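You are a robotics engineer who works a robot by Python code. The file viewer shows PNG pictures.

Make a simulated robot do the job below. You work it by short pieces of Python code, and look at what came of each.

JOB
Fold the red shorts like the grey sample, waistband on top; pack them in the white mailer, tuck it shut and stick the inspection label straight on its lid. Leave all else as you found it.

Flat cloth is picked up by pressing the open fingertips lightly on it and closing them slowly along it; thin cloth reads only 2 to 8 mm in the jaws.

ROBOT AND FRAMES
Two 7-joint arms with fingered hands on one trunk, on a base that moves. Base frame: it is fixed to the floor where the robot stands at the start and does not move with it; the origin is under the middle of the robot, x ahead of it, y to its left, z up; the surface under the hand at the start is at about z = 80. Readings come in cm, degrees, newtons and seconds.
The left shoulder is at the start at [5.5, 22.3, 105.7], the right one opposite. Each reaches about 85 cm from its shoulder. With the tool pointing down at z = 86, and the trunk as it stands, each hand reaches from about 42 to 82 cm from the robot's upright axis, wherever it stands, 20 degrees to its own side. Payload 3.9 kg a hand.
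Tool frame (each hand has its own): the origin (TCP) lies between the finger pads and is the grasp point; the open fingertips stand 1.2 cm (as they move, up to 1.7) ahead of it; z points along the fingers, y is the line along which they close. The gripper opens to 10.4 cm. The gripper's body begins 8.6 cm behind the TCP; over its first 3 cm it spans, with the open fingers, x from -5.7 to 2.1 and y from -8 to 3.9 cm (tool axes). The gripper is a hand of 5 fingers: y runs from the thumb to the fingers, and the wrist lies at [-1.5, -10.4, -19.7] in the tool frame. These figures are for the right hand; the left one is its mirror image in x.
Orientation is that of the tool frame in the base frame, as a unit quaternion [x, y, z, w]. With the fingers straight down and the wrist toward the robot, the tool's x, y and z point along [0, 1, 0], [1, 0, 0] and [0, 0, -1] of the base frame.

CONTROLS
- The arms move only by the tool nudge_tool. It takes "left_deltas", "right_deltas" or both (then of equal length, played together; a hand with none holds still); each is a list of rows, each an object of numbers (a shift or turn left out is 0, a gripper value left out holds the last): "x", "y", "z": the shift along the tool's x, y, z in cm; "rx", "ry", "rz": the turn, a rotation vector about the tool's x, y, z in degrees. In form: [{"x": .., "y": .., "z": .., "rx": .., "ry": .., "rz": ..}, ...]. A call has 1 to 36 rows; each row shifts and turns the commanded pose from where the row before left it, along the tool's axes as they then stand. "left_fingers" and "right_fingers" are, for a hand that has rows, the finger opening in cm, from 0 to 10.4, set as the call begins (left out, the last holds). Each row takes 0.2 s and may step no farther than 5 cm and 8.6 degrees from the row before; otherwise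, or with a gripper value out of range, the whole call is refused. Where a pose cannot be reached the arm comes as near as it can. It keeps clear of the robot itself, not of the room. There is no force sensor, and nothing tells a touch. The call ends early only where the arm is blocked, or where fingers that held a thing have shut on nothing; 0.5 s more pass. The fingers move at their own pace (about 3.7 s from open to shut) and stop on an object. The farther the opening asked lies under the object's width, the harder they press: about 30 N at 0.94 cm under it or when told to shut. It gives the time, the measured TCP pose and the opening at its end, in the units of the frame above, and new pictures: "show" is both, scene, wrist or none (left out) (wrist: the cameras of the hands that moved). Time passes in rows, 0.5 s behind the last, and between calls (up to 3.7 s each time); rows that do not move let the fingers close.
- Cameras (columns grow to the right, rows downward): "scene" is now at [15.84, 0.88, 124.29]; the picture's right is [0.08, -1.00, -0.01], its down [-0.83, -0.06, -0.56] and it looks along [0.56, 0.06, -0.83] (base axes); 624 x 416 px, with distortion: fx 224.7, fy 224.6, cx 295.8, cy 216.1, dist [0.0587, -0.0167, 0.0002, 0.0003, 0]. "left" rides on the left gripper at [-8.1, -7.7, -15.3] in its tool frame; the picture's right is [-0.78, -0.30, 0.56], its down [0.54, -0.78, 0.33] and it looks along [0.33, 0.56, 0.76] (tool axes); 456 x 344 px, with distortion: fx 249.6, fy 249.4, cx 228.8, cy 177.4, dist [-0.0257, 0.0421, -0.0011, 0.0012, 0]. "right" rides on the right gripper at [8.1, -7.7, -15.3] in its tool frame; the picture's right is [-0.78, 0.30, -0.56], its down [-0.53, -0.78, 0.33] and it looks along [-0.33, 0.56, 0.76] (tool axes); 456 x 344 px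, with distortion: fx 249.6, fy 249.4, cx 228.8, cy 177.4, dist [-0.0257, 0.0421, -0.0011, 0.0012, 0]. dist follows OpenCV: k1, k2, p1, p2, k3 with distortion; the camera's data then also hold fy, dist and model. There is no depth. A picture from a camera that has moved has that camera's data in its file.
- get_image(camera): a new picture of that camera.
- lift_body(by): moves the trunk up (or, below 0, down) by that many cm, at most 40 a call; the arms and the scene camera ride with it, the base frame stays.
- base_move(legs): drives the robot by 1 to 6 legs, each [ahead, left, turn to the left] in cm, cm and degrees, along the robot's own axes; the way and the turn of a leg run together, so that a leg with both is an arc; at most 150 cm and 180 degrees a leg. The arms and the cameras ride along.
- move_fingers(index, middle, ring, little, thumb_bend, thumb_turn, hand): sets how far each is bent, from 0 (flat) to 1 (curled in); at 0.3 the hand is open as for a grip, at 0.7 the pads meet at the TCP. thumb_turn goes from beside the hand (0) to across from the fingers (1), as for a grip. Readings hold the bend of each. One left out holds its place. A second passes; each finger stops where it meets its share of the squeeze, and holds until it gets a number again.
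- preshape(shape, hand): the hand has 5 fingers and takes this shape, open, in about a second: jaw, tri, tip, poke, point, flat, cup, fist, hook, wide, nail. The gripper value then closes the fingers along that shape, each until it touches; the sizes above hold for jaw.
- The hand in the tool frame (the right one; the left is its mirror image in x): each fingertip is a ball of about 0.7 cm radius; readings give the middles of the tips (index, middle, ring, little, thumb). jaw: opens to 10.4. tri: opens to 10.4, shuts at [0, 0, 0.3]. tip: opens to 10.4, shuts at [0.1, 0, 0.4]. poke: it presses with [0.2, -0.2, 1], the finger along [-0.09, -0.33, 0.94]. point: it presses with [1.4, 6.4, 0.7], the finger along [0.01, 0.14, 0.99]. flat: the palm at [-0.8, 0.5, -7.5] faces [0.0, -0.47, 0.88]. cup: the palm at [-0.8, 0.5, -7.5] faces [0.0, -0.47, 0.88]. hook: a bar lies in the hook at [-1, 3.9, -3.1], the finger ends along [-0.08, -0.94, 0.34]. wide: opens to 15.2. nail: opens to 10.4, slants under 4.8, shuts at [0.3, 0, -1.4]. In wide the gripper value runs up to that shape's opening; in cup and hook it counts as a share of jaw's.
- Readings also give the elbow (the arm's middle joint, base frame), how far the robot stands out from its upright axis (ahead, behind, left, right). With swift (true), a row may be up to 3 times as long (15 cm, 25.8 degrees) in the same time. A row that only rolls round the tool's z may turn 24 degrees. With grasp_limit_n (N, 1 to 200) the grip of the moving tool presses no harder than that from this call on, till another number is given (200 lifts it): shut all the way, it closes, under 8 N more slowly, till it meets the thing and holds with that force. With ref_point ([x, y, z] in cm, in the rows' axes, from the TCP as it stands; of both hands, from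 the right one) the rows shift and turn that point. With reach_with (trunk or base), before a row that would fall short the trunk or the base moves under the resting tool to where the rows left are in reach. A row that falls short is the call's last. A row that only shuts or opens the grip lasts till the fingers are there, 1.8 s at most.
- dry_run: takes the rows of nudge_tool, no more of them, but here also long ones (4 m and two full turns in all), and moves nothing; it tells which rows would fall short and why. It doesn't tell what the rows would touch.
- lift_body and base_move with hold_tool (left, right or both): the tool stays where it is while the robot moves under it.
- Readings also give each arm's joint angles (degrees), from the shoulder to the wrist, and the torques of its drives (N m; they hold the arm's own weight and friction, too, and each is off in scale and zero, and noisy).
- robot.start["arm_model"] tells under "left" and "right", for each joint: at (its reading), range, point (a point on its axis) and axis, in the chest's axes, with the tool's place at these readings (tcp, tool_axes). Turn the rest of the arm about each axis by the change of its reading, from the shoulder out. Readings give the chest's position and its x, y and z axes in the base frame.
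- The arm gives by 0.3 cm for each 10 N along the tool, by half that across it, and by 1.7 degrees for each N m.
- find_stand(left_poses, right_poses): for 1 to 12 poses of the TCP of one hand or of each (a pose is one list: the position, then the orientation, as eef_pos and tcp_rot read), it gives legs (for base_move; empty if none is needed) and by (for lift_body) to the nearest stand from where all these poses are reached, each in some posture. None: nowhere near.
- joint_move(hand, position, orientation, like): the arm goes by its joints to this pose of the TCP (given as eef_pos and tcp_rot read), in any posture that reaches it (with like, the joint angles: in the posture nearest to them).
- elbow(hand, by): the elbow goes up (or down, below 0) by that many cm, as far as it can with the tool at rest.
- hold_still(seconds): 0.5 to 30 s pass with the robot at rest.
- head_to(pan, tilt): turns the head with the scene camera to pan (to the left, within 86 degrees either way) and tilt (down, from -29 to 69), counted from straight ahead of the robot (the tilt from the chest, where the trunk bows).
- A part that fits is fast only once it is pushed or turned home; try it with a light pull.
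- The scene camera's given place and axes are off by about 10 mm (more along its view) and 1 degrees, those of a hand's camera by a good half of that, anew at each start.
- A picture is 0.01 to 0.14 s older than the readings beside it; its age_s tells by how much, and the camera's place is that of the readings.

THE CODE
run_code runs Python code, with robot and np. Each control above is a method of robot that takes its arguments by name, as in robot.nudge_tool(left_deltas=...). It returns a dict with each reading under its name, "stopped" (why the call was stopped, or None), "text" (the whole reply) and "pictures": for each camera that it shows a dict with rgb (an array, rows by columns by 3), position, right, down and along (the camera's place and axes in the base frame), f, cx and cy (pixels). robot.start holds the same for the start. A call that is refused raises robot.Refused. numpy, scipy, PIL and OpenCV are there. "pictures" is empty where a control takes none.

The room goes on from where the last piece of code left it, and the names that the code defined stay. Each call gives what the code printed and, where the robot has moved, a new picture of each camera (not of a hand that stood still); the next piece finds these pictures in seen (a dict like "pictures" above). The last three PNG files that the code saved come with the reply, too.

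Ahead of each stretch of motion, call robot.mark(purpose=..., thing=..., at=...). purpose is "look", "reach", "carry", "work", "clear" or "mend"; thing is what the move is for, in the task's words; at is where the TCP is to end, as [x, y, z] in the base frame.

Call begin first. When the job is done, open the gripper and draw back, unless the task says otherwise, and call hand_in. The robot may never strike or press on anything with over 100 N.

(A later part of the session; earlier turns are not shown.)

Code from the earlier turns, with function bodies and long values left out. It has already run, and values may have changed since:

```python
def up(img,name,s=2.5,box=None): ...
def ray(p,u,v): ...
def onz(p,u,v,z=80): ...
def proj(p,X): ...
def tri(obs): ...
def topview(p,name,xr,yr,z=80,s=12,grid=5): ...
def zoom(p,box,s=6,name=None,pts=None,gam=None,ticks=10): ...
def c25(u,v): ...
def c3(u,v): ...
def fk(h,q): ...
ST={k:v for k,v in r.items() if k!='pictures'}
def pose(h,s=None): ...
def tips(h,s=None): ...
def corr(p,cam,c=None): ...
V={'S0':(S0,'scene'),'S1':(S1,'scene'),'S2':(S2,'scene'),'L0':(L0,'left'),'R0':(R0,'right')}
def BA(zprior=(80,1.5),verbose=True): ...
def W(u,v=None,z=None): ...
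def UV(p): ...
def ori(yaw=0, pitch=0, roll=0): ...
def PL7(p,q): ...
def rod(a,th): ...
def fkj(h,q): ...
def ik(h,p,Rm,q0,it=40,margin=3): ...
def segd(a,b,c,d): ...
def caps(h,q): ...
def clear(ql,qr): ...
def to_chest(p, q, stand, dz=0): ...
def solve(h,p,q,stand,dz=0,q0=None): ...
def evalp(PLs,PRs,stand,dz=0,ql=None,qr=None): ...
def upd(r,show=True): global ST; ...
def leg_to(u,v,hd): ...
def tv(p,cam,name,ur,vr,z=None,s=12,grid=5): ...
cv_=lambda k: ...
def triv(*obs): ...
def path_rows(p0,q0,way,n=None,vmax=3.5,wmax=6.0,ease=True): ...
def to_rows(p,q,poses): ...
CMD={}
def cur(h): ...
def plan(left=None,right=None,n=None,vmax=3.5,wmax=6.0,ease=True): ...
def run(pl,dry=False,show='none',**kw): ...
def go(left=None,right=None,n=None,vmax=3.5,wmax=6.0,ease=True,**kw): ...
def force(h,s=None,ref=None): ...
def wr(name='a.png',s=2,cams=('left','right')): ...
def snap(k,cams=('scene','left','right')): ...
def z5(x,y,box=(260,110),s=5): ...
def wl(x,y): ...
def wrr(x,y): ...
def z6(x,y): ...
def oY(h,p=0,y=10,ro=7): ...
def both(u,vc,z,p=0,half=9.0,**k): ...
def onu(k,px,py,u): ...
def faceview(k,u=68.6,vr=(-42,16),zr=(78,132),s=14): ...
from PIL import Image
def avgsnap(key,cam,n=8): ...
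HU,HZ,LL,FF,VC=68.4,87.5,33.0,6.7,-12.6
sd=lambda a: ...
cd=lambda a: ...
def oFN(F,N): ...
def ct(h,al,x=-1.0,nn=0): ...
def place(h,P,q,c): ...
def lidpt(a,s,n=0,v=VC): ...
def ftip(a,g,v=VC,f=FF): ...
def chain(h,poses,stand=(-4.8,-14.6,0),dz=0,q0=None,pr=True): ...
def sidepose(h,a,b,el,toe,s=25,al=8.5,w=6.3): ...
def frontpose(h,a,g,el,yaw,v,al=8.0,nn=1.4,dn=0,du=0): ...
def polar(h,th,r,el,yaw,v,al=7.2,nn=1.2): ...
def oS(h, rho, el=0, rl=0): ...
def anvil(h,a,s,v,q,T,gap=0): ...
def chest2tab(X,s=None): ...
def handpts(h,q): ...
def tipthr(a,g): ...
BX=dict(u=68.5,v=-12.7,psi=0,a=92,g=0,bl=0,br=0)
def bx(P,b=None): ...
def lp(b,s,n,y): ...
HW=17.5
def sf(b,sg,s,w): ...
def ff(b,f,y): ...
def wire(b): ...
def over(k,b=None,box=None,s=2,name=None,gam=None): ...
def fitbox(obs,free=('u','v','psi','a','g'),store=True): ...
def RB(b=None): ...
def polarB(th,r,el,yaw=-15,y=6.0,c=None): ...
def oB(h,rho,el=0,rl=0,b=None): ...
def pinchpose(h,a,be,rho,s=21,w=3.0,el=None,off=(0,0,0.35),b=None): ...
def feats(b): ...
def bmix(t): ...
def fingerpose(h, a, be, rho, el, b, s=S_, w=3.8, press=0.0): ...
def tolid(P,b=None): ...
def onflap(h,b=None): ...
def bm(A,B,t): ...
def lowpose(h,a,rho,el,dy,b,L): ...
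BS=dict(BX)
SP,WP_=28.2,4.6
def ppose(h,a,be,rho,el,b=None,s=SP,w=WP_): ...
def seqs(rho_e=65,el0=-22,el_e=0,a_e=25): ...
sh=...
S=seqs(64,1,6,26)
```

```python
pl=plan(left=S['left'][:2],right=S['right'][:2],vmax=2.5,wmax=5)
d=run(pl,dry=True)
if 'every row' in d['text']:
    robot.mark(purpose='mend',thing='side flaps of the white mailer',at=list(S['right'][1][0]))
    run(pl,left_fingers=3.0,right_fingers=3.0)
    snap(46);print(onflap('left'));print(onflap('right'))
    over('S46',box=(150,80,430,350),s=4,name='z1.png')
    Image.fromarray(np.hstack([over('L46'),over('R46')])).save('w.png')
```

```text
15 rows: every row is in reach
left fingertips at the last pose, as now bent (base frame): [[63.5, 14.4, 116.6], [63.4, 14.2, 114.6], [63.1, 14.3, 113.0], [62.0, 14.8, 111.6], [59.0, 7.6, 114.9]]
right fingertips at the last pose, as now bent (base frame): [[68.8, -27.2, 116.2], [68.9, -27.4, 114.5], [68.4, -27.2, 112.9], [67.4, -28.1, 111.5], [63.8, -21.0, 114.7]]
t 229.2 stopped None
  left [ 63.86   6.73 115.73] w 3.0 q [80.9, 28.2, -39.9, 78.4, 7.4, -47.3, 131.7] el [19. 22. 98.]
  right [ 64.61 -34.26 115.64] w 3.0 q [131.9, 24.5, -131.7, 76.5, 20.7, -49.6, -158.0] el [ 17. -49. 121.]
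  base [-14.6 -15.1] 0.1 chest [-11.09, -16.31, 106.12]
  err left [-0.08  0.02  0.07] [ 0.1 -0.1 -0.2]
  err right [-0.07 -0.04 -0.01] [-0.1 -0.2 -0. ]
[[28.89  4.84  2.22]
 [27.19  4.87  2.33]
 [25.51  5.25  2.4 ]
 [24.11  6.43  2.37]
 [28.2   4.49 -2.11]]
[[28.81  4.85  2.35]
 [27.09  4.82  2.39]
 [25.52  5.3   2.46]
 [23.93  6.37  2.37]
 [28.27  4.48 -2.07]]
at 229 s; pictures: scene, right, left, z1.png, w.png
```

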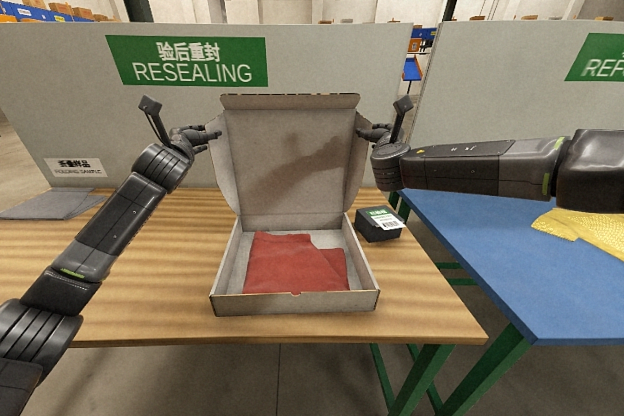

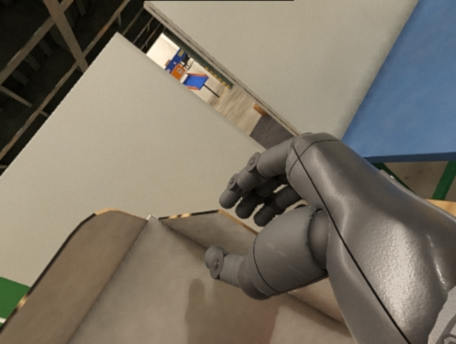

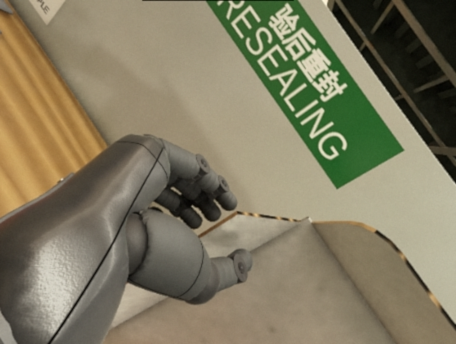

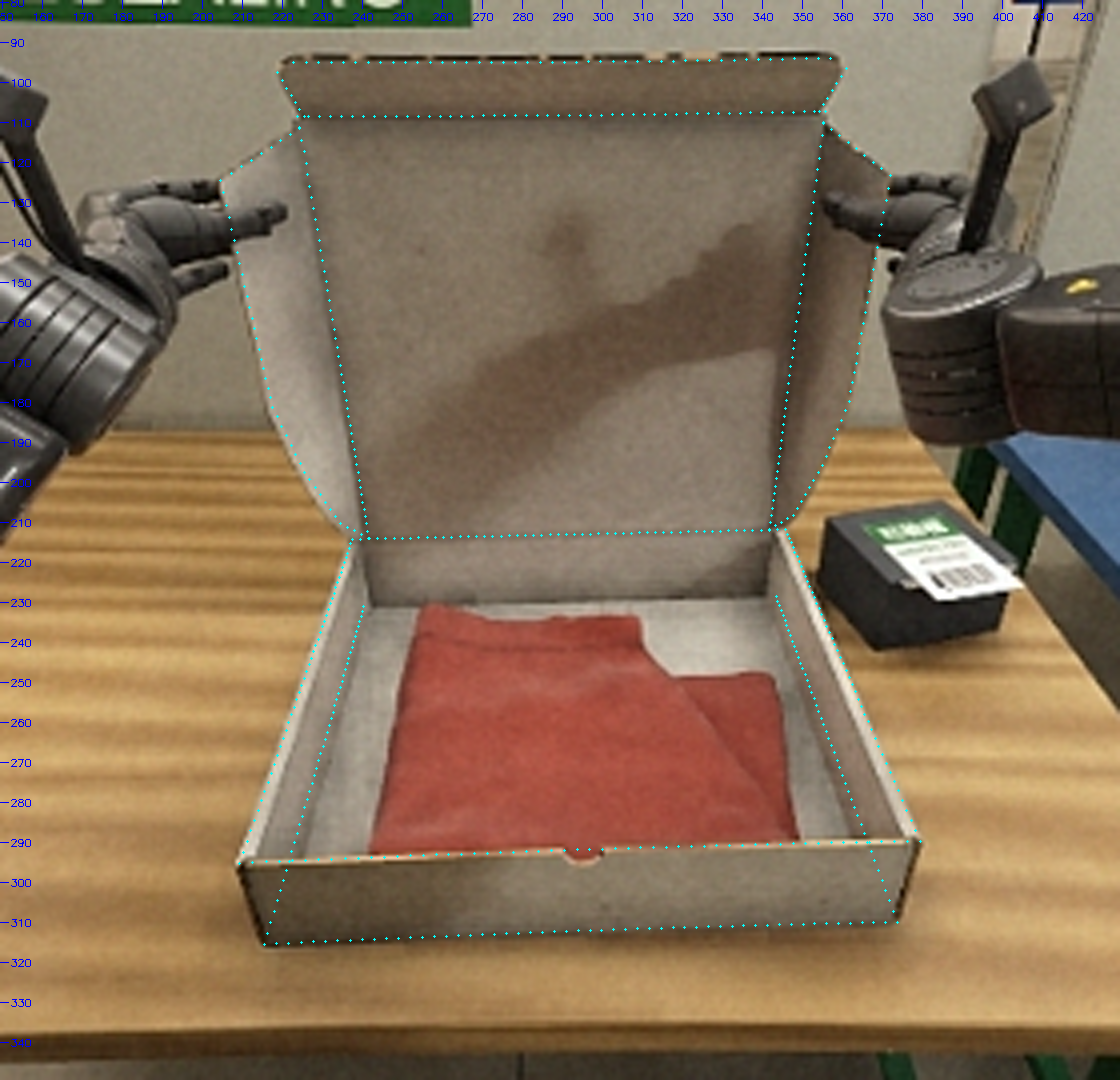

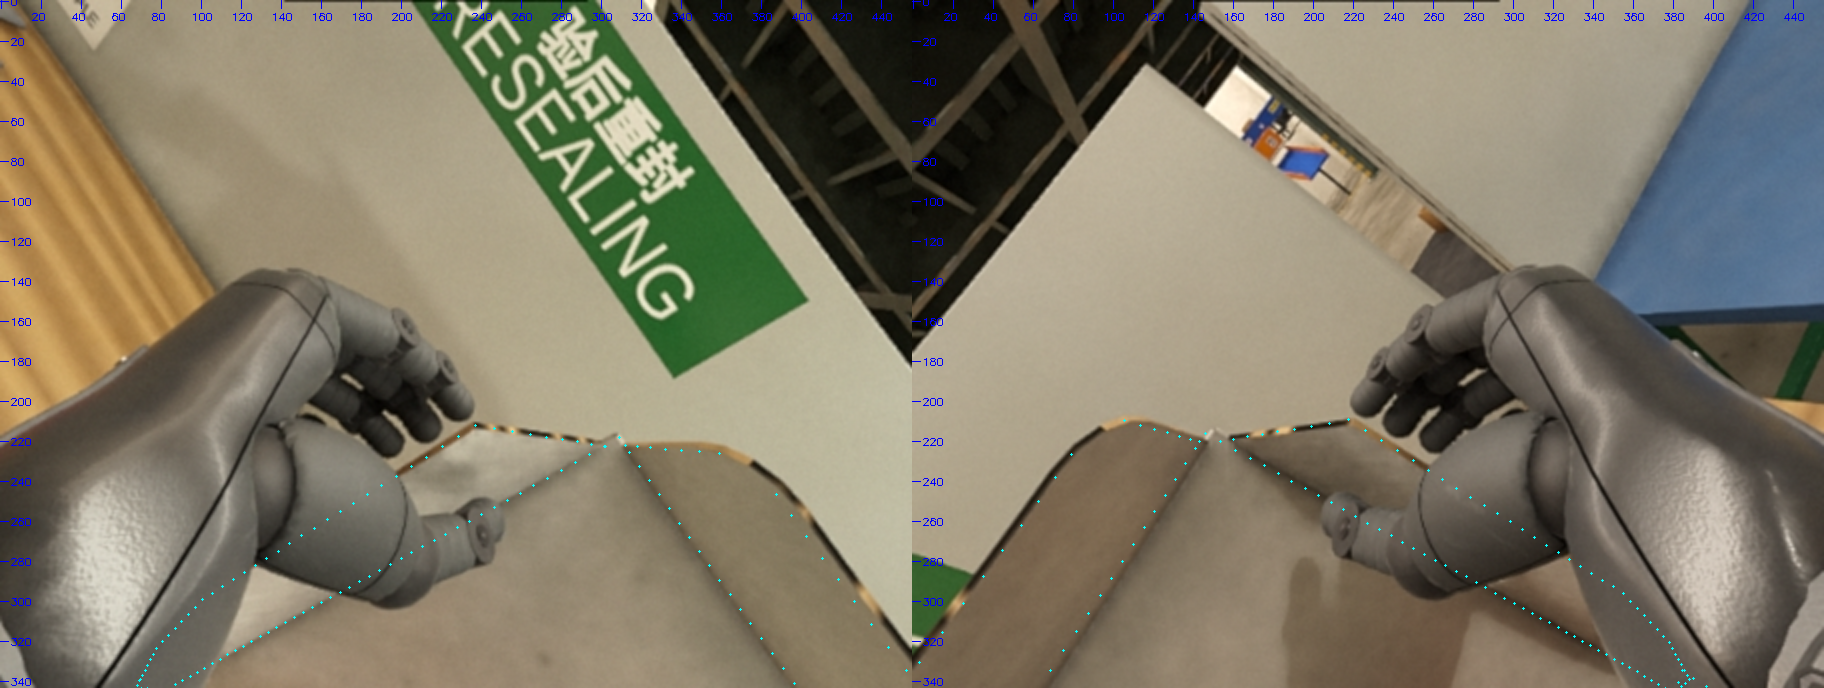

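```python
WP_=4.25
RH=dict(left=72,right=64)
def pp(h,a,be,el,rho=None,b=None): return ppose(h,a,be,RH[h] if rho is None else rho,el,b=b,s=SP,w=WP_)
g={h:pp(h,BS['a'],BS['bl' if h=='left' else 'br'],1,BS['bl' if h=='left' else 'br']+6) for h in RH}
robot.mark(purpose='work',thing='side flaps and lid of the white mailer',at=list(pp('right',56,106,10)[0]))
r=go(left=[g['left']],right=[g['right']],n=7,left_fingers=0,right_fingers=0,grasp_limit_n=14)
print(onflap('left'));print(onflap('right'))
way={h:[pp(h,87,80,3,(RH[h]+62)/2),pp(h,83,105,6),pp(h,76,107,8),pp(h,66,107,10),pp(h,56,106,10)] for h in RH}
pl=plan(left=way['left'],right=way['right'],vmax=1.2,wmax=2.5)
d=run(pl,dry=True)
if 'every row' in d['text'] and not r['stopped'] and max(ST['left_gripper_width'],ST['right_gripper_width'])<0.6:
    run(pl)
    BX.update(a=56,bl=94,br=94)
snap(47);print(onflap('left'));print(onflap('right'))
over('S47',box=(150,100,430,350),s=4,name='z1.png')
Image.fromarray(np.hstack([over('L47'),over('R47')])).save('w.png')
```

```text
t 232.1 stopped None
  left [ 64.07   6.58 115.77] w 0.0 q [81.2, 27.8, -40.0, 77.5, 7.1, -46.9, 131.5] el [19. 22. 98.]
  right [ 64.84 -34.1  115.74] w 0.0 q [131.6, 24.0, -131.7, 75.6, 20.7, -49.2, -158.2] el [ 17. -49. 121.]
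  base [-14.6 -15.1] 0.1 chest [-11.15, -16.3, 106.13]
  err left [-0.14  0.09  0.11] [ 0.4 -0.3 -0.2]
  err right [-0.14 -0.07  0.09] [-0.4 -0.3  0. ]
[[28.82  4.4   0.65]
 [27.2   4.38  0.68]
 [25.54  4.63  0.56]
 [24.13  5.99  0.52]
 [28.29  4.36 -0.67]]
[[28.9   4.26  0.56]
 [27.21  4.47  0.58]
 [25.62  4.75  0.48]
 [23.97  5.96  0.39]
 [28.24  4.26 -0.64]]
25 rows: every row is in reach
left fingertips at the last pose, as now bent (base frame): [[48.4, 7.7, 109.2], [48.7, 7.7, 107.6], [48.7, 7.7, 105.9], [47.7, 8.1, 104.3], [48.2, 6.4, 108.6]]
right fingertips at the last pose, as now bent (base frame): [[53.4, -25.6, 109.3], [53.6, -25.8, 107.6], [53.6, -25.8, 106.0], [52.9, -26.4, 104.2], [52.8, -24.7, 108.6]]
t 237.6 stopped None
  left [ 48.45   2.56 108.91] w 0.0 q [59.6, 25.2, -45.0, 113.4, -35.2, -82.4, 150.7] el [15. 20. 87.]
  right [ 49.61 -31.93 108.81] w 0.0 q [128.2, 35.4, -131.3, 114.3, -1.6, -84.7, -146.0] el [ 16. -55. 118.]
  base [-14.6 -15.1] 0.1 chest [-11.34, -16.36, 106.16]
  err left [-0.16  0.67  0.36] [ 0.1 -0.9  1.4]
  err right [-0.14 -0.67  0.25] [ 0.3 -0.9 -1.5]
[[29.03  3.29  0.66]
 [27.33  3.87  0.72]
 [26.09  5.28  0.49]
 [25.25  6.79  1.04]
 [28.64  4.25 -0.83]]
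[[28.94  3.31  0.44]
 [27.4   4.11  0.67]
 [25.93  5.14  0.68]
 [25.19  6.92  1.05]
 [28.53  4.39 -0.72]]
at 238 s; pictures: scene, right, left, z1.png, w.png
```

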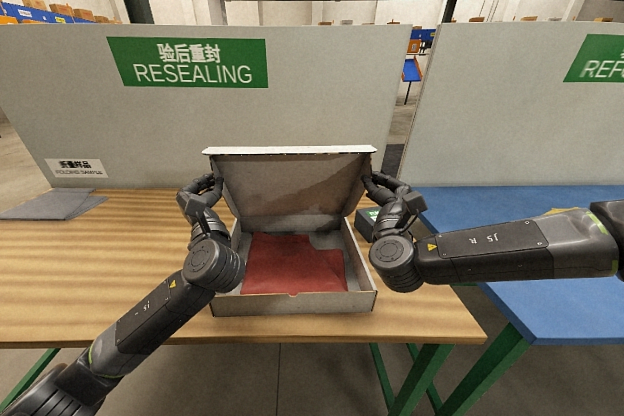

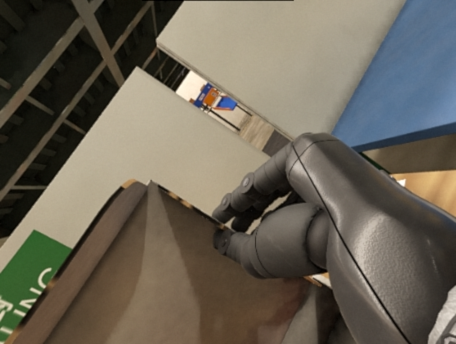

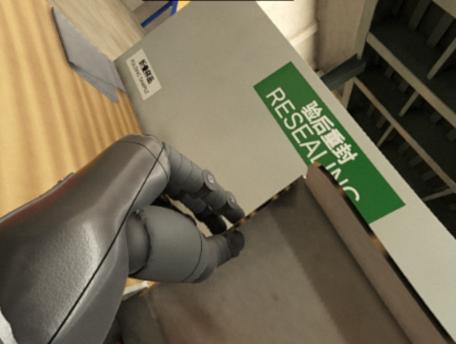

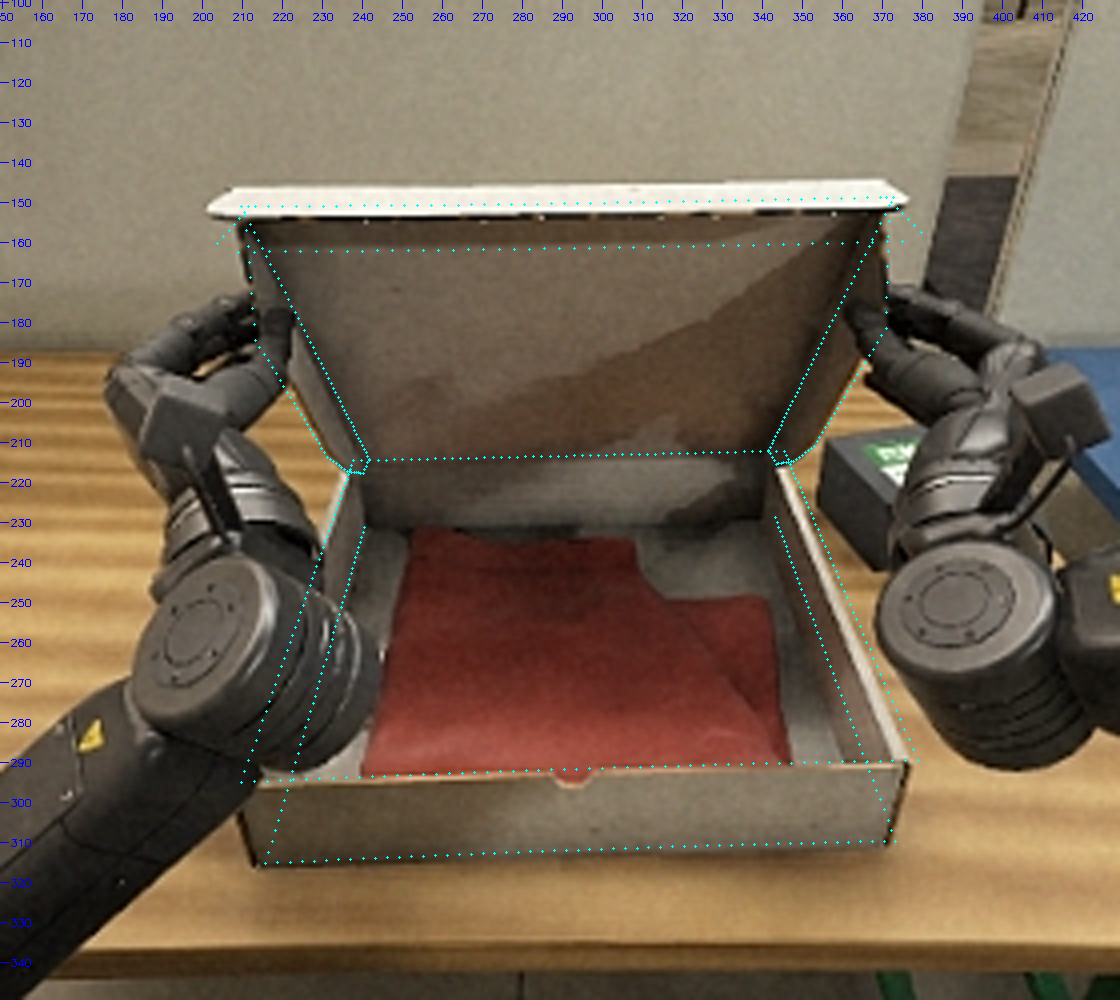

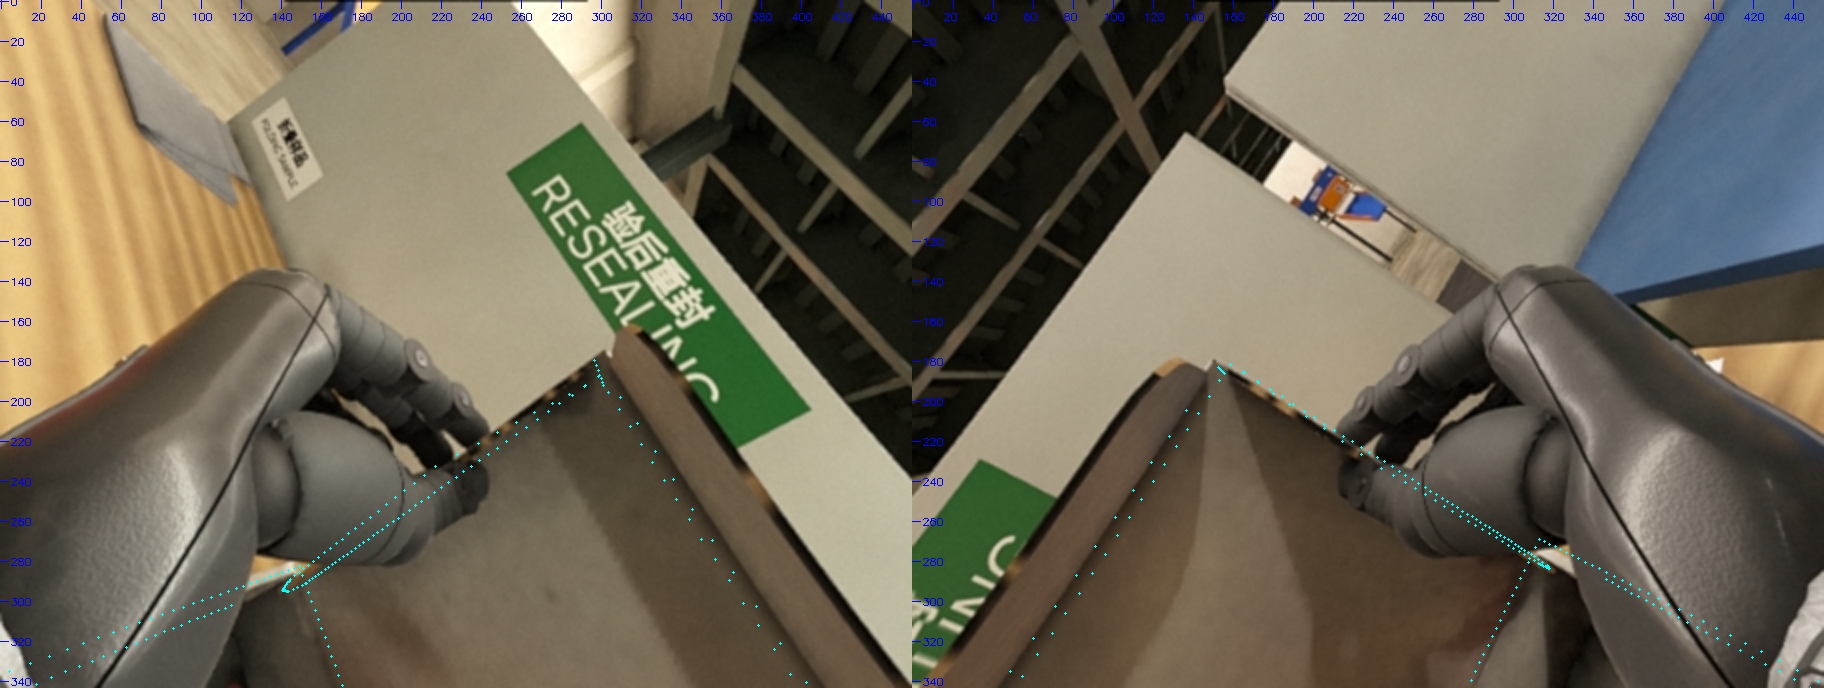

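```python
zoom(V['S47'][0],(195,135,265,235),9,'z1.png',gam=0.8)
zoom(V['S47'][0],(320,135,390,235),9,'z2.png',gam=0.8)
a=zoom(V['L47'][0],(110,150,340,320),4,None,gam=0.7);b=zoom(V['R47'][0],(116,150,346,320),4,None,gam=0.7)
Image.fromarray(np.hstack([a,b])).save('w.png')
```

```text
at 238 s; pictures: z1.png, z2.png, w.png
```

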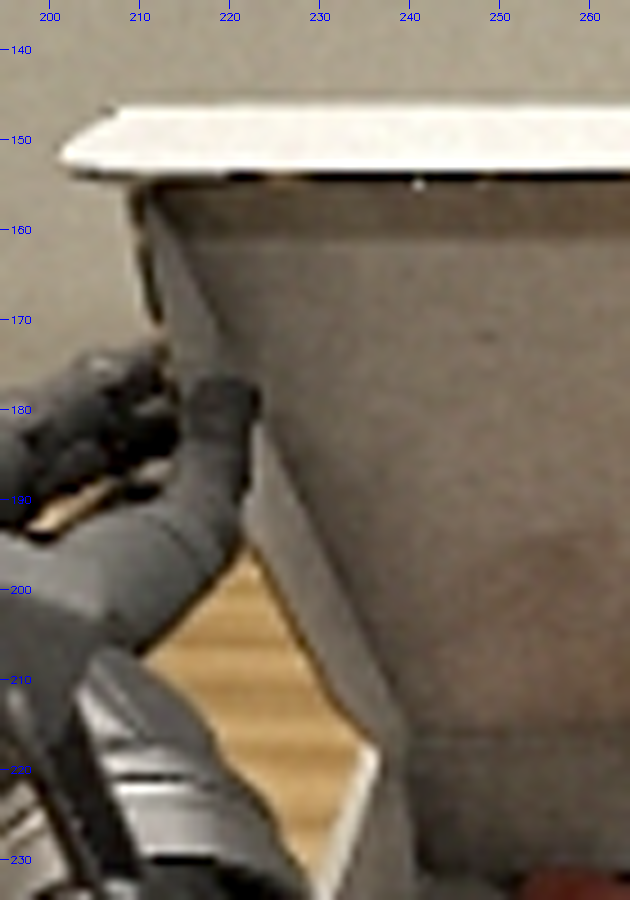

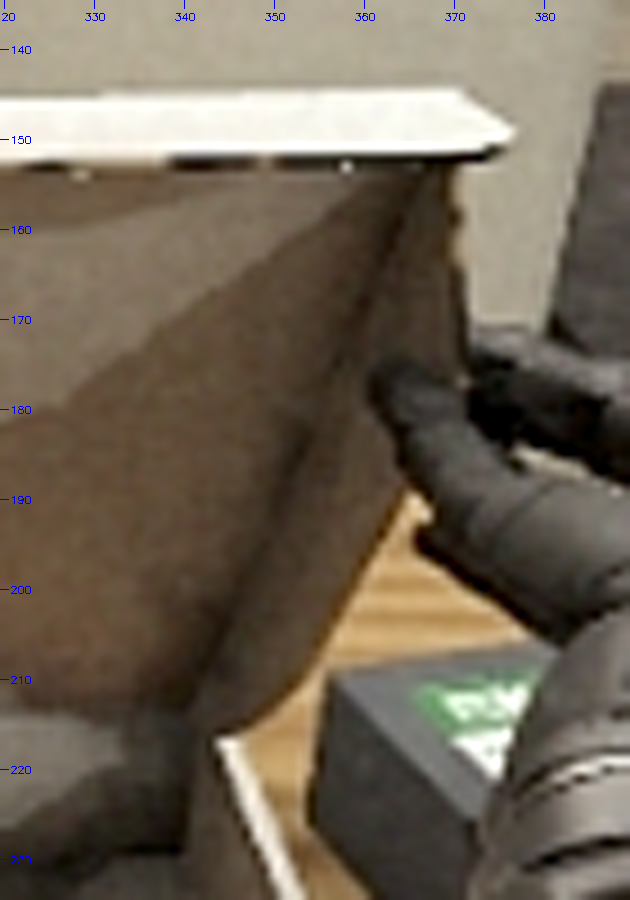

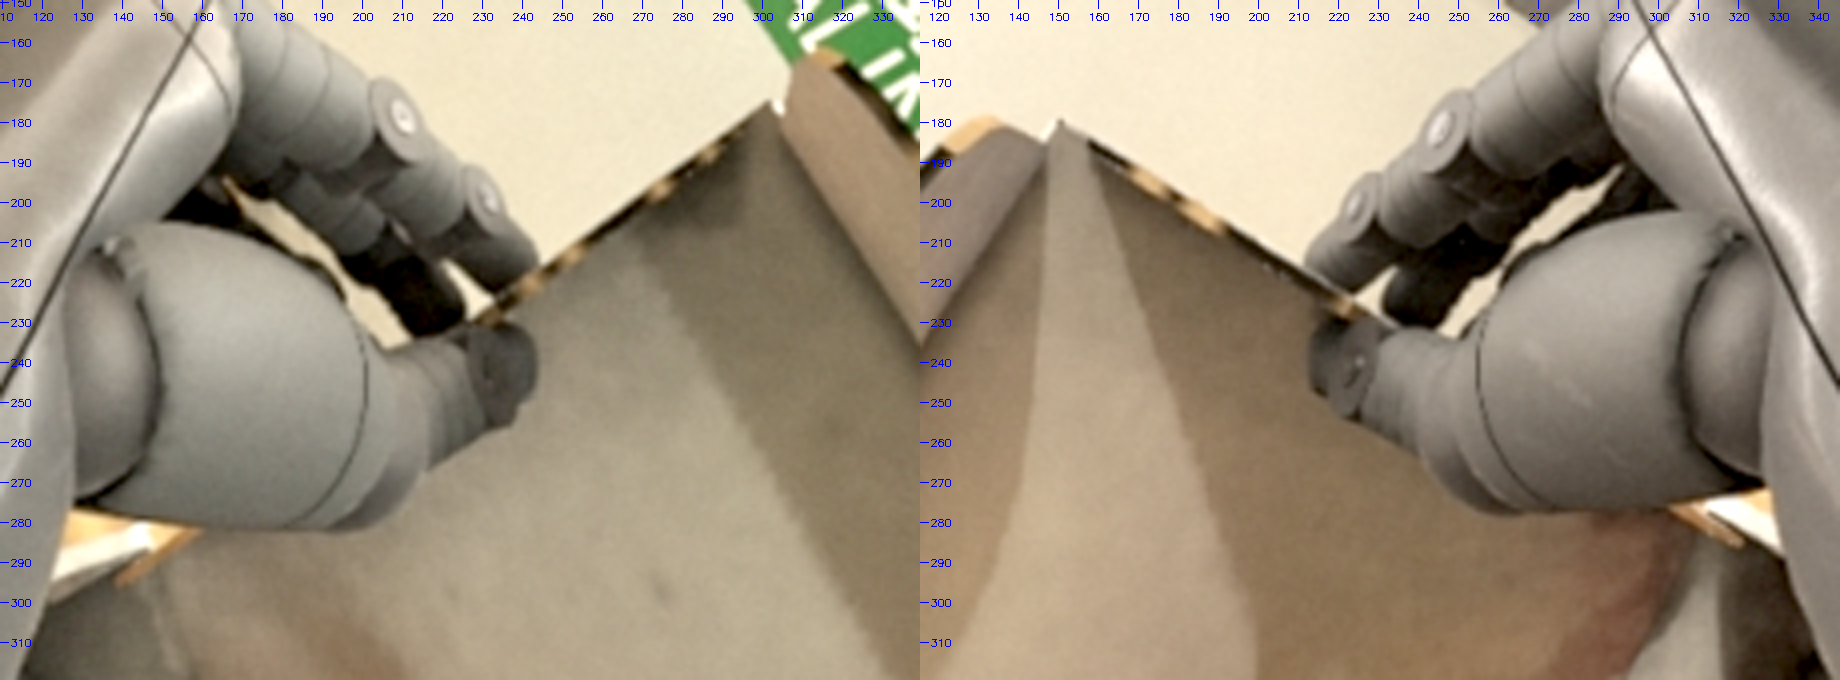

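```python
BX.update(a=58)
_f1=feats
def feats(b):
    f=_f1(b);f['col']=bx(lp(b,33.1,-0.25,17.4),b)[0];f['cor']=bx(lp(b,33.1,-0.25,-17.4),b)[0];return f
fitbox([('S47','ftr',(376.5,290)),('S47','fbl',(213,315.7)),('S47','fbr',(372,310.3)),('S47','col',(208,146.3)),('S47','cor',(370.5,144.7)),('L47','col',(302,174.5)),('R47','cor',(150,179.5)),('L47','lspot',(275,297)),('S47','lspot',(248.5,172)),('S47','tl',(207,154)),('S47','tr',(370,151.7))],free=('u','v','psi','a','g'))
for h in('left','right'):
    L=tolid(UV(tips(h)));c=(L[0]*0.3+L[1]*0.2+L[4]*0.5);print(h,L.round(2).tolist(),c.round(2),'beta',round(np.degrees(np.arctan2(c[1],abs(c[2])-HW)),1))
```

```text
{'u': 68.25, 'v': -13.47, 'psi': 2.13, 'a': 57.59, 'g': 51.43, 'bl': 94, 'br': 94} res [ 0.9  0.3  0.6  1.1 -0.   0.3 -0.   0.6 -0.7 -0.2  2.3  5.3 -3.3  4.2
 -1.6 -0.6 -0.   0.2 -0.3  0.3  2.1  0. ]
left [[28.75, 3.85, 17.44], [27.04, 4.38, 17.46], [25.75, 5.74, 17.13], [24.87, 7.26, 17.57], [28.33, 4.69, 15.89]] [28.2   4.38 16.67] beta 100.7
right [[28.72, 3.96, -18.2], [27.17, 4.74, -18.38], [25.66, 5.72, -18.31], [24.88, 7.5, -18.55], [28.29, 4.94, -16.97]] [ 28.19   4.61 -17.62] beta 88.5
at 238 s; pictures: none, as the robot has not moved
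```

```python
BL=dict(BX)
OFFP=np.array([0,-0.15,0.3])
Lc={h:tolid(UV(cur(h)[0]+cur(h)[1].apply(OFFP)))[0] for h in RH};La={h:tolid(UV(pose(h)[0]+pose(h)[1].apply(OFFP)))[0] for h in RH};print(Lc,La)
def lp2(h,a,rho,el,dy):
    b=dict(BL,a=a);sg=1 if h=='left' else -1
    s=La[h][0];n=La[h][1]+0.25;y=Lc[h][2]-sg*dy
    return place(h,bx(lp(b,s,n,y),b)[0],oB(h,rho,el,0,b),OFFP)
way=dict(left=[lp2('left',a,rho,el,0) for a,rho,el in((53,70,10),(44,68,9),(34,67,7.5),(25,67,6))],
         right=[lp2('right',a,rho,el,dy) for a,rho,el,dy in((53,66,10,.45),(44,66,9,.5),(34,65,7.5,.4),(25,64,6,.3))])
for h in way:
    p,q=way[h][-1];print(h,UV(p).round(1),UV(p+q.apply(ST[h+'_fingertips'])).round(1).tolist())
pl=plan(left=way['left'],right=way['right'],vmax=1.2,wmax=2.5)
d=run(pl,dry=True)
if 'every row' in d['text']:
    robot.mark(purpose='work',thing='lid of the white mailer',at=list(way['right'][-1][0]))
    run(pl)
    BX.update(a=26,bl=97,br=93)
snap(48);print(onflap('left'));print(onflap('right'))
over('S48',box=(150,140,430,350),s=4,name='z1.png')
Image.fromarray(np.hstack([over('L48'),over('R48')])).save('w.png')
```

```text
{'left': array([27.89927071,  4.5882248 , 15.83824399]), 'right': array([ 27.9634237 ,   4.68927475, -16.81861914])} {'left': array([28.2722229 ,  4.50268743, 16.52000134]), 'right': array([ 28.26385323,   4.68646973, -17.49321745])}
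left [39.8  1.6 95.1] [[40.5, 2.2, 95.9], [40.8, 2.2, 94.1], [40.2, 2.0, 92.3], [39.3, 2.5, 90.9], [39.8, 0.7, 95.1]]
right [ 41.  -31.3  94.9] [[41.7, -31.7, 95.7], [41.7, -31.9, 94.0], [41.5, -31.8, 92.2], [40.3, -32.1, 90.7], [40.9, -30.5, 94.9]]
18 rows: every row is in reach
left fingertips at the last pose, as now bent (base frame): [[40.0, 6.7, 96.0], [40.2, 6.8, 94.2], [39.8, 6.4, 92.4], [38.7, 6.8, 90.9], [39.5, 5.2, 95.2]]
right fingertips at the last pose, as now bent (base frame): [[44.9, -26.9, 95.7], [45.0, -27.0, 93.9], [44.8, -27.0, 92.2], [43.7, -27.4, 90.6], [44.0, -25.7, 94.8]]
t 241.7 stopped None
  left [39.74  2.01 95.26] w 0.0 q [33.2, 31.0, -46.1, 126.8, -48.4, -77.9, 157.6] el [ 4. 23. 80.]
  right [ 40.91 -31.75  94.95] w 0.0 q [105.9, 39.4, -130.0, 126.3, -18.5, -102.6, -147.7] el [ 17. -57. 107.]
  base [-14.6 -15.1] 0.1 chest [-11.33, -16.34, 106.15]
  err left [-0.08  0.44  0.14] [-0.2 -0.7  1.1]
  err right [-0.08 -0.47  0.  ] [ 0.1 -0.5 -1.3]
[[28.04  4.17  0.2 ]
 [27.34  5.67  0.3 ]
 [27.    7.53  0.32]
 [27.07  9.26  1.05]
 [28.52  5.34 -1.17]]
[[27.97  4.49  0.54]
 [27.4   6.12  0.69]
 [26.95  7.82  0.56]
 [27.17  9.69  1.06]
 [28.35  5.6  -0.82]]
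at 242 s; pictures: scene, right, left, z1.png, w.png
```

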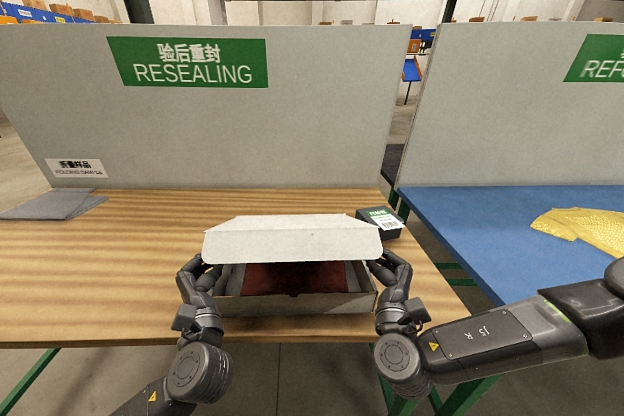

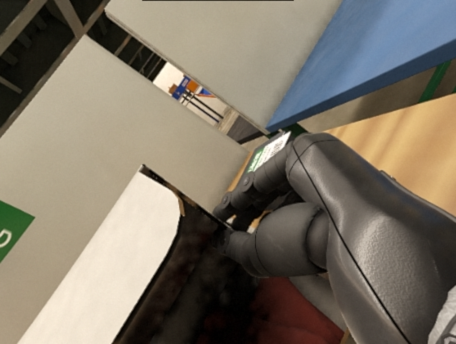

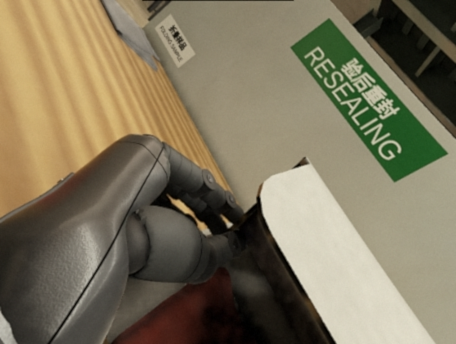

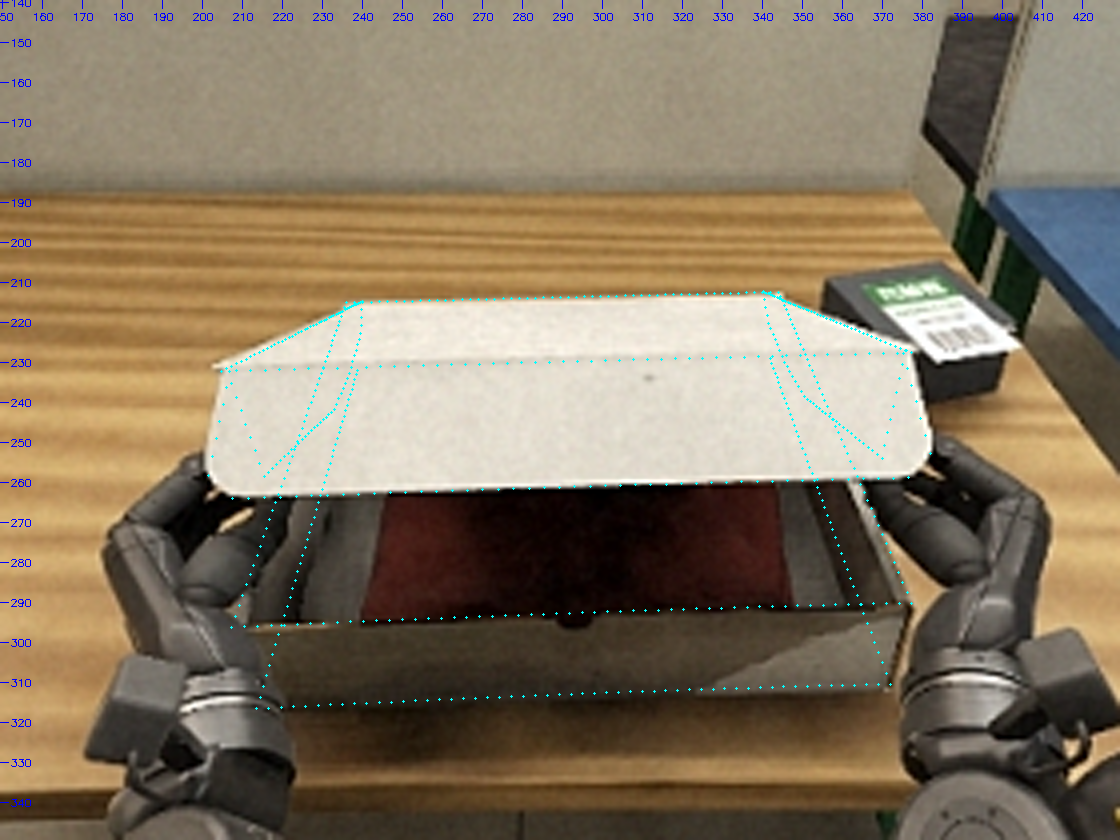

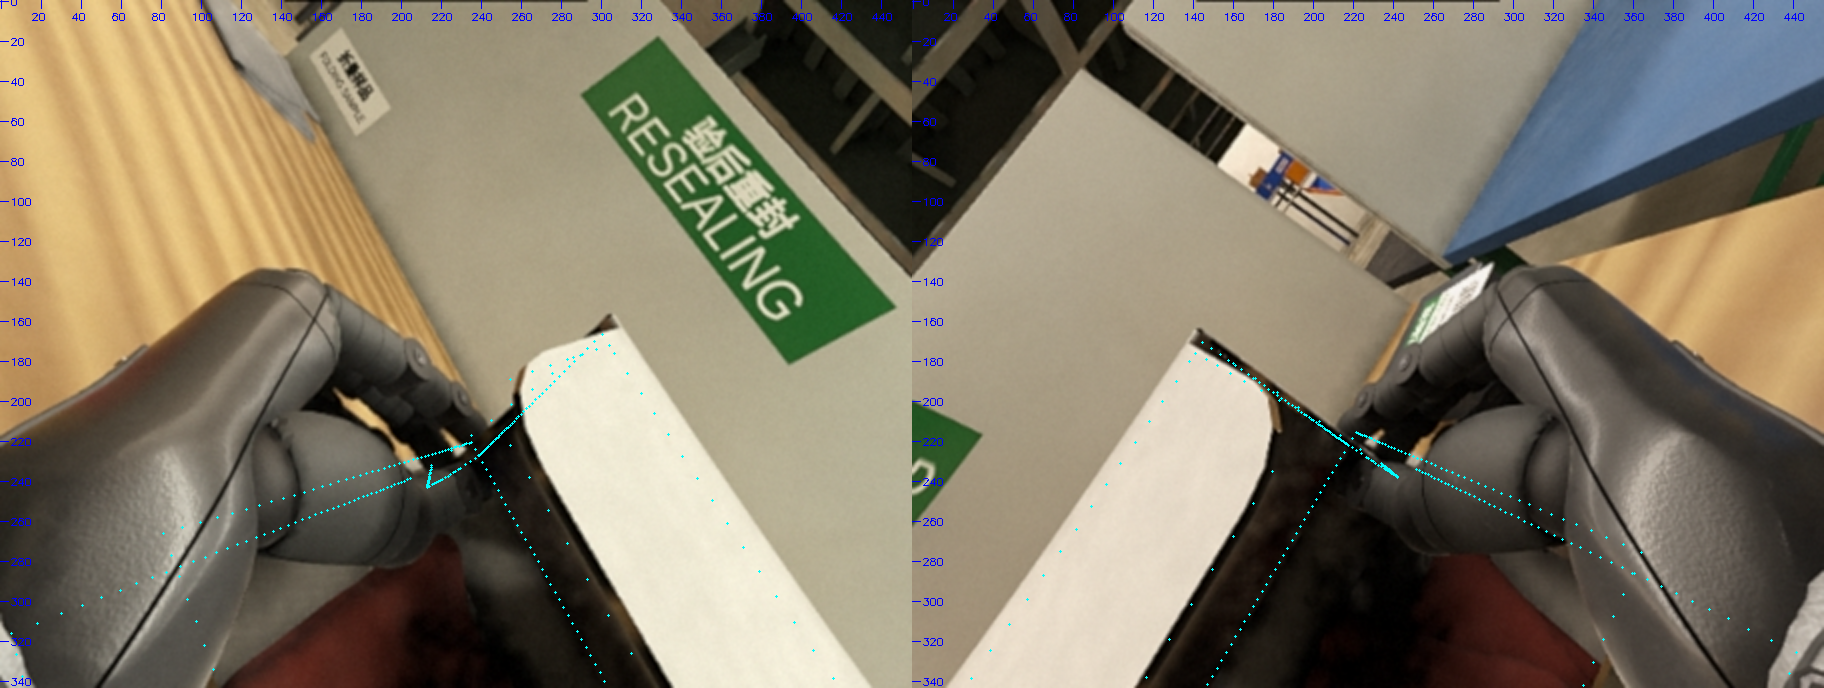

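```python
BX.update(a=26.3,g=51)
fitbox([('S48','ftr',(377.5,290.3)),('S48','fbr',(372.3,311.3)),('S48','col',(203,231)),('S48','cor',(378,227.3)),('L48','col',(305,157)),('R48','cor',(143,163.5)),('S48','tl',(209,263.3)),('S48','tr',(373,258.7)),('S48','hl',(235.5,215)),('S48','hr',(345,212.7))],free=('u','v','psi','a','g'))
TFR=np.array([[1.13,9.35,-2.24],[-1.15,10.37,-1.54],[-3.24,8.97,-1.72],[-5.36,6.96,-3.07],[4.43,5.44,-4.62]])
def oH(h,el,yaw,roll):
    # flat-hand frame: el of fingers, yaw toward the middle, roll 0 = palm down, 90 = palm toward the middle
    sg=1 if h=='right' else -1
    F=np.array([cd(el)*cd(yaw),sg*cd(el)*sd(yaw),sd(el)]);I=np.array([-sd(yaw),sg*cd(yaw),0]);D=np.cross(F,I)*-sg
    D=D if D[2]<0 else -D
    return oFN(F,D*cd(roll)+I*sd(roll))
def backstop(el,yaw,roll,a=26.3,s=2.0,y=-3,press=0.0):
    q=RB()*oH('right',el,yaw,roll);Lq=tolid(UV(q.apply(TFR[:4]))+[BX['u'],BX['v'],HZ],dict(BX,a=a))
    n=Lq[:,1];wt=np.clip(n-n.max()+0.9,0,None);wt/=wt.sum();c=wt@TFR[:4];dn=n.max()-wt@n
    return place('right',bx(lp(dict(BX,a=a),s,-0.95-dn+press,y))[0],q,c),(n-n.max()).round(1),(Lq[:,0]-wt@Lq[:,0]+s).round(1)
STAND=(-14.6,-15.1,0.1)
p,q=cur('right');ex=[(p+W(-4,-0.5,0),q),(p+W(-4.5,-8,1),oB('right',52,3)),(p+W(-2,-10,10),oB('right',35,-10))]
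for el,yaw,roll in((-38,15,0),(-38,20,25),(-40,20,45),(-40,30,45),(-42,20,65),(-42,30,65),(-45,10,80)):
    P,dn,ss=backstop(el,yaw,roll);up_=(P[0]+W(-5,-3,8),P[1])
    out=chain('right',path_rows(p,q,ex+[up_,P],50,3.5,6,False),stand=STAND,pr=False)
    d=robot.dry_run(right_deltas=to_rows(p,q,ex+[up_,P]))
    print(el,yaw,roll,dn,ss,out[-1][0].round(),round(max(o[1] for o in out),1),round(min(o[2] for o in out)),'|',d['text'][:110].split('\n')[0])
```

```text
{'u': 67.93, 'v': -13.3, 'psi': 2.42, 'a': 26.29, 'g': 54.66, 'bl': 97, 'br': 93} res [ 0.3  0.8  0.   0.   1.3  0.5 -0.7 -0.9  2.1  6.3 -5.4  5.  -0.3  2.1
  2.5  0.9  1.6  0.8 -2.9  0.2]
-38 15 0 [-0.1  0.  -0.  -1. ] [2.9 1.2 2.1 3.8] [ 111.   -4. -122.   28.  -61.   59. -169.] 5.8 3 | right hand would fall short: row 3, 4, 5 (row 3: joint 3, 7 at its end (1 is at the shoulder); short by 2.2 cm
-38 20 25 [-1.8 -0.7  0.  -0.2] [2.  0.4 1.4 3.1] [ 104.   -8. -101.   13.  -66.   63. -164.] 6.7 3 | right hand would fall short: row 3, 4, 5 (row 3: joint 3, 7 at its end (1 is at the shoulder); short by 2.2 cm
-40 20 45 [-3.3 -1.6 -0.4  0. ] [ 0.7 -0.5  0.7  2.7] [ 106.   -5. -111.   17.  -47.   57. -149.] 9.8 3 | right hand would fall short: row 3, 4, 5 (row 3: joint 3, 7 at its end (1 is at the shoulder); short by 2.2 cm
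-40 30 45 [-2.9 -1.3 -0.2  0. ] [1.7 0.2 1.1 2.7] [ 101.   -5.  -75.   11.  -78.   67. -162.] 6.1 3 | right hand would fall short: row 3, 4, 5 (row 3: joint 3, 7 at its end (1 is at the shoulder); short by 2.2 cm
-42 20 65 [-4.6 -2.4 -0.8  0. ] [-0.9 -1.8 -0.2  2.1] [ 103.   -8.  -98.    8.  -51.   57. -138.] 14.4 3 | right hand would fall short: row 3, 4, 5 (row 3: joint 3, 7 at its end (1 is at the shoulder); short by 2.2 cm
-42 30 65 [-4.3 -2.1 -0.7  0. ] [ 0.1 -0.9  0.4  2.4] [ 101.   -6.  -76.    8.  -69.   64. -148.] 6.9 3 | right hand would fall short: row 3, 4, 5 (row 3: joint 3, 7 at its end (1 is at the shoulder); short by 2.2 cm
-45 10 80 [-5.2 -2.7 -1.1  0. ] [-2.2 -2.7 -0.8  2. ] [ 104.   -8. -117.    9.  -35.   49. -115.] 9.9 3 | right hand would fall short: row 3, 4, 5 (row 3: joint 3, 7 at its end (1 is at the shoulder); short by 2.2 cm
at 242 s; pictures: scene
```

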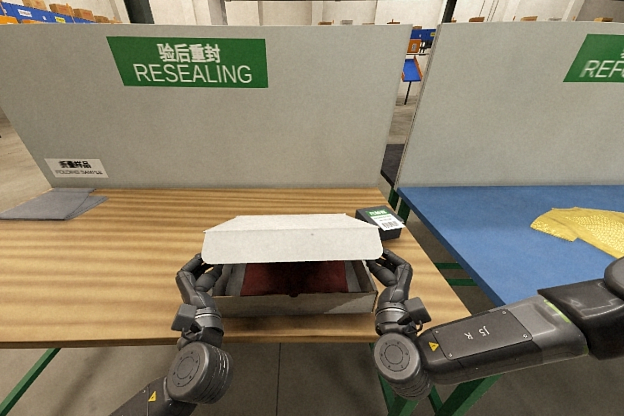

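```python
p,q=cur('right');res=[]
for nm,ex in dict(
  A=[(p+W(-4,-0.5,0),q),(p+W(-4,-8,1),oB('right',52,6)),(p+W(4,-12,8),oB('right',25,8))],
  B=[(p+W(-4,-0.5,0),q),(p+W(-4,-8,1),oB('right',52,6)),(p+W(6,-10,9),oB('right',22,8,10))],
  C=[(p+W(-4,-0.5,0),q),(p+W(-4,-8,1),oB('right',50,8)),(p+W(2,-9,8),oB('right',15,12))],
  D=[(p+W(-4,-0.5,0),q),(p+W(-4,-8,1),oB('right',50,8)),(p+W(6,-9,9),oB('right',30,15,-10))]).items():
  for el,yaw,roll in((-27,20,0),(-28,25,25),(-30,30,45),(-32,30,65)):
    P,dn,ss=backstop(el,yaw,roll,a=16);up_=(P[0]+W(-3,-4,6),P[1])
    ps_=path_rows(p,q,ex+[up_,P],34,3.5,6,False)
    out=chain('right',ps_,stand=STAND,pr=False)
    d=robot.dry_run(right_deltas=to_rows(p,q,ps_))
    print(nm,el,yaw,roll,dn,ss,out[-1][0].round(),round(max(o[1] for o in out),1),round(min(o[2] for o in out)),'|',d['text'][:130].split('\n')[0])
```

```text
A -27 20 0 [-0.2 -0.   0.  -0.9] [3.1 1.2 1.9 3.4] [ 126.    6. -144.   66. -161.  -12.  -40.] 26.8 3 | right hand would fall short: row 21, 22, 23, 24, 25, 26, 27, 28, 29, 30, 31 (row 21: joint 3, 5 at its end (1 is at the shoulder);
A -28 25 25 [-1.9 -0.8  0.  -0.1] [2.4 0.7 1.4 2.9] [ 120.    3. -144.   53. -161.  -25.  -21.] 10.3 3 | right hand would fall short: row 25, 26, 27, 28, 29, 30 (row 25: joint 3, 5 at its end (1 is at the shoulder); short by 0.8 cm and
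A -30 30 45 [-3.4 -1.6 -0.4  0. ] [1.6 0.1 1.1 2.6] [ 113.    1. -144.   35. -161.  -42.   -6.] 6.6 3 | right hand would fall short: row 28, 30 (row 28: joint 3, 5 at its end (1 is at the shoulder); short by 0.8 cm and 3.0 degrees; an
A -32 30 65 [-4.6 -2.3 -0.8  0. ] [-0.1 -1.1  0.3  2.2] [ 106.   -2. -144.   19. -161.  -51.   12.] 3.3 3 | right hand would fall short: row 31, 34 (row 31: joint 3, 5 at its end (1 is at the shoulder); short by 0.8 cm and 2.0 degrees; th
B -27 20 0 [-0.2 -0.   0.  -0.9] [3.1 1.2 1.9 3.4] [ 126.    6. -144.   65. -161.  -15.  -37.] 23.9 3 | right hand would fall short: row 23, 24, 25, 26, 27, 28, 29, 30, 31 (row 23: joint 3, 5 at its end (1 is at the shoulder); short b
B -28 25 25 [-1.9 -0.8  0.  -0.1] [2.4 0.7 1.4 2.9] [ 120.    3. -144.   53. -161.  -25.  -21.] 10.4 3 | right hand would fall short: row 26, 27, 28, 29, 30, 31 (row 26: joint 3, 5 at its end (1 is at the shoulder); short by 0.8 cm and
B -30 30 45 [-3.4 -1.6 -0.4  0. ] [1.6 0.1 1.1 2.6] [ 113.    1. -144.   35. -161.  -42.   -6.] 6.6 3 | right hand would fall short: row 29, 30 (row 29: joint 3, 5 at its end (1 is at the shoulder); short by 1.7 cm and 5.0 degrees; an
B -32 30 65 [-4.6 -2.3 -0.8  0. ] [-0.1 -1.1  0.3  2.2] [ 106.   -3. -144.   19. -161.  -51.   12.] 3.3 3 | right hand would fall short: row 32 (row 32: joint 3, 5 at its end (1 is at the shoulder); short by 2.0 cm and 2.0 degrees; the la
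C -27 20 0 [-0.2 -0.   0.  -0.9] [3.1 1.2 1.9 3.4] [ 125.    5. -144.   63. -161.  -13.   19.] 23.0 3 | right hand would fall short: row 23, 24, 25, 26, 27, 28, 29, 30, 31 (row 23: joint 3, 5 at its end (1 is at the shoulder); short b
C -28 25 25 [-1.9 -0.8  0.  -0.1] [2.4 0.7 1.4 2.9] [ 120.    3. -144.   53. -161.  -25.  -21.] 10.4 3 | right hand would fall short: row 26, 27, 28, 29, 30, 31 (row 26: joint 3, 5 at its end (1 is at the shoulder); short by 0.8 cm and
C -30 30 45 [-3.4 -1.6 -0.4  0. ] [1.6 0.1 1.1 2.6] [ 113.    1. -144.   35. -161.  -42.   -6.] 6.6 3 | right hand would fall short: row 29, 30 (row 29: joint 3, 5 at its end (1 is at the shoulder); short by 1.8 cm and 5.0 degrees; an
C -32 30 65 [-4.6 -2.3 -0.8  0. ] [-0.1 -1.1  0.3  2.2] [ 106.   -2. -144.   19. -161.  -51.   12.] 3.3 3 | right hand would fall short: row 31, 34 (row 31: joint 3, 5 at its end (1 is at the shoulder); short by 0.9 cm and 2.0 degrees; th
D -27 20 0 [-0.2 -0.   0.  -0.9] [3.1 1.2 1.9 3.4] [ 126.    6. -144.   65. -161.  -15.  -37.] 17.7 3 | right hand would fall short: row 22, 23, 24, 25, 26, 27, 28, 29, 30, 31 (row 22: joint 3, 5 at its end (1 is at the shoulder); sho
D -28 25 25 [-1.9 -0.8  0.  -0.1] [2.4 0.7 1.4 2.9] [ 120.    3. -144.   53. -161.  -25.  -21.] 10.4 3 | right hand would fall short: row 25, 26, 27, 28, 29, 30 (row 25: joint 3, 5 at its end (1 is at the shoulder); short by 0.7 cm and
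D -30 30 45 [-3.4 -1.6 -0.4  0. ] [1.6 0.1 1.1 2.6] [ 113.    1. -144.   35. -161.  -42.   -6.] 6.6 3 | right hand would fall short: row 28, 30 (row 28: joint 3, 5 at its end (1 is at the shoulder); short by 0.7 cm and 3.0 degrees; an
D -32 30 65 [-4.6 -2.3 -0.8  0. ] [-0.1 -1.1  0.3  2.2] [ 106.   -3. -144.   19. -161.  -51.   12.] 3.3 3 | right hand would fall short: row 32 (row 32: joint 3, 5 at its end (1 is at the shoulder); short by 2.0 cm and 2.0 degrees; the la
at 242 s; pictures: scene
```

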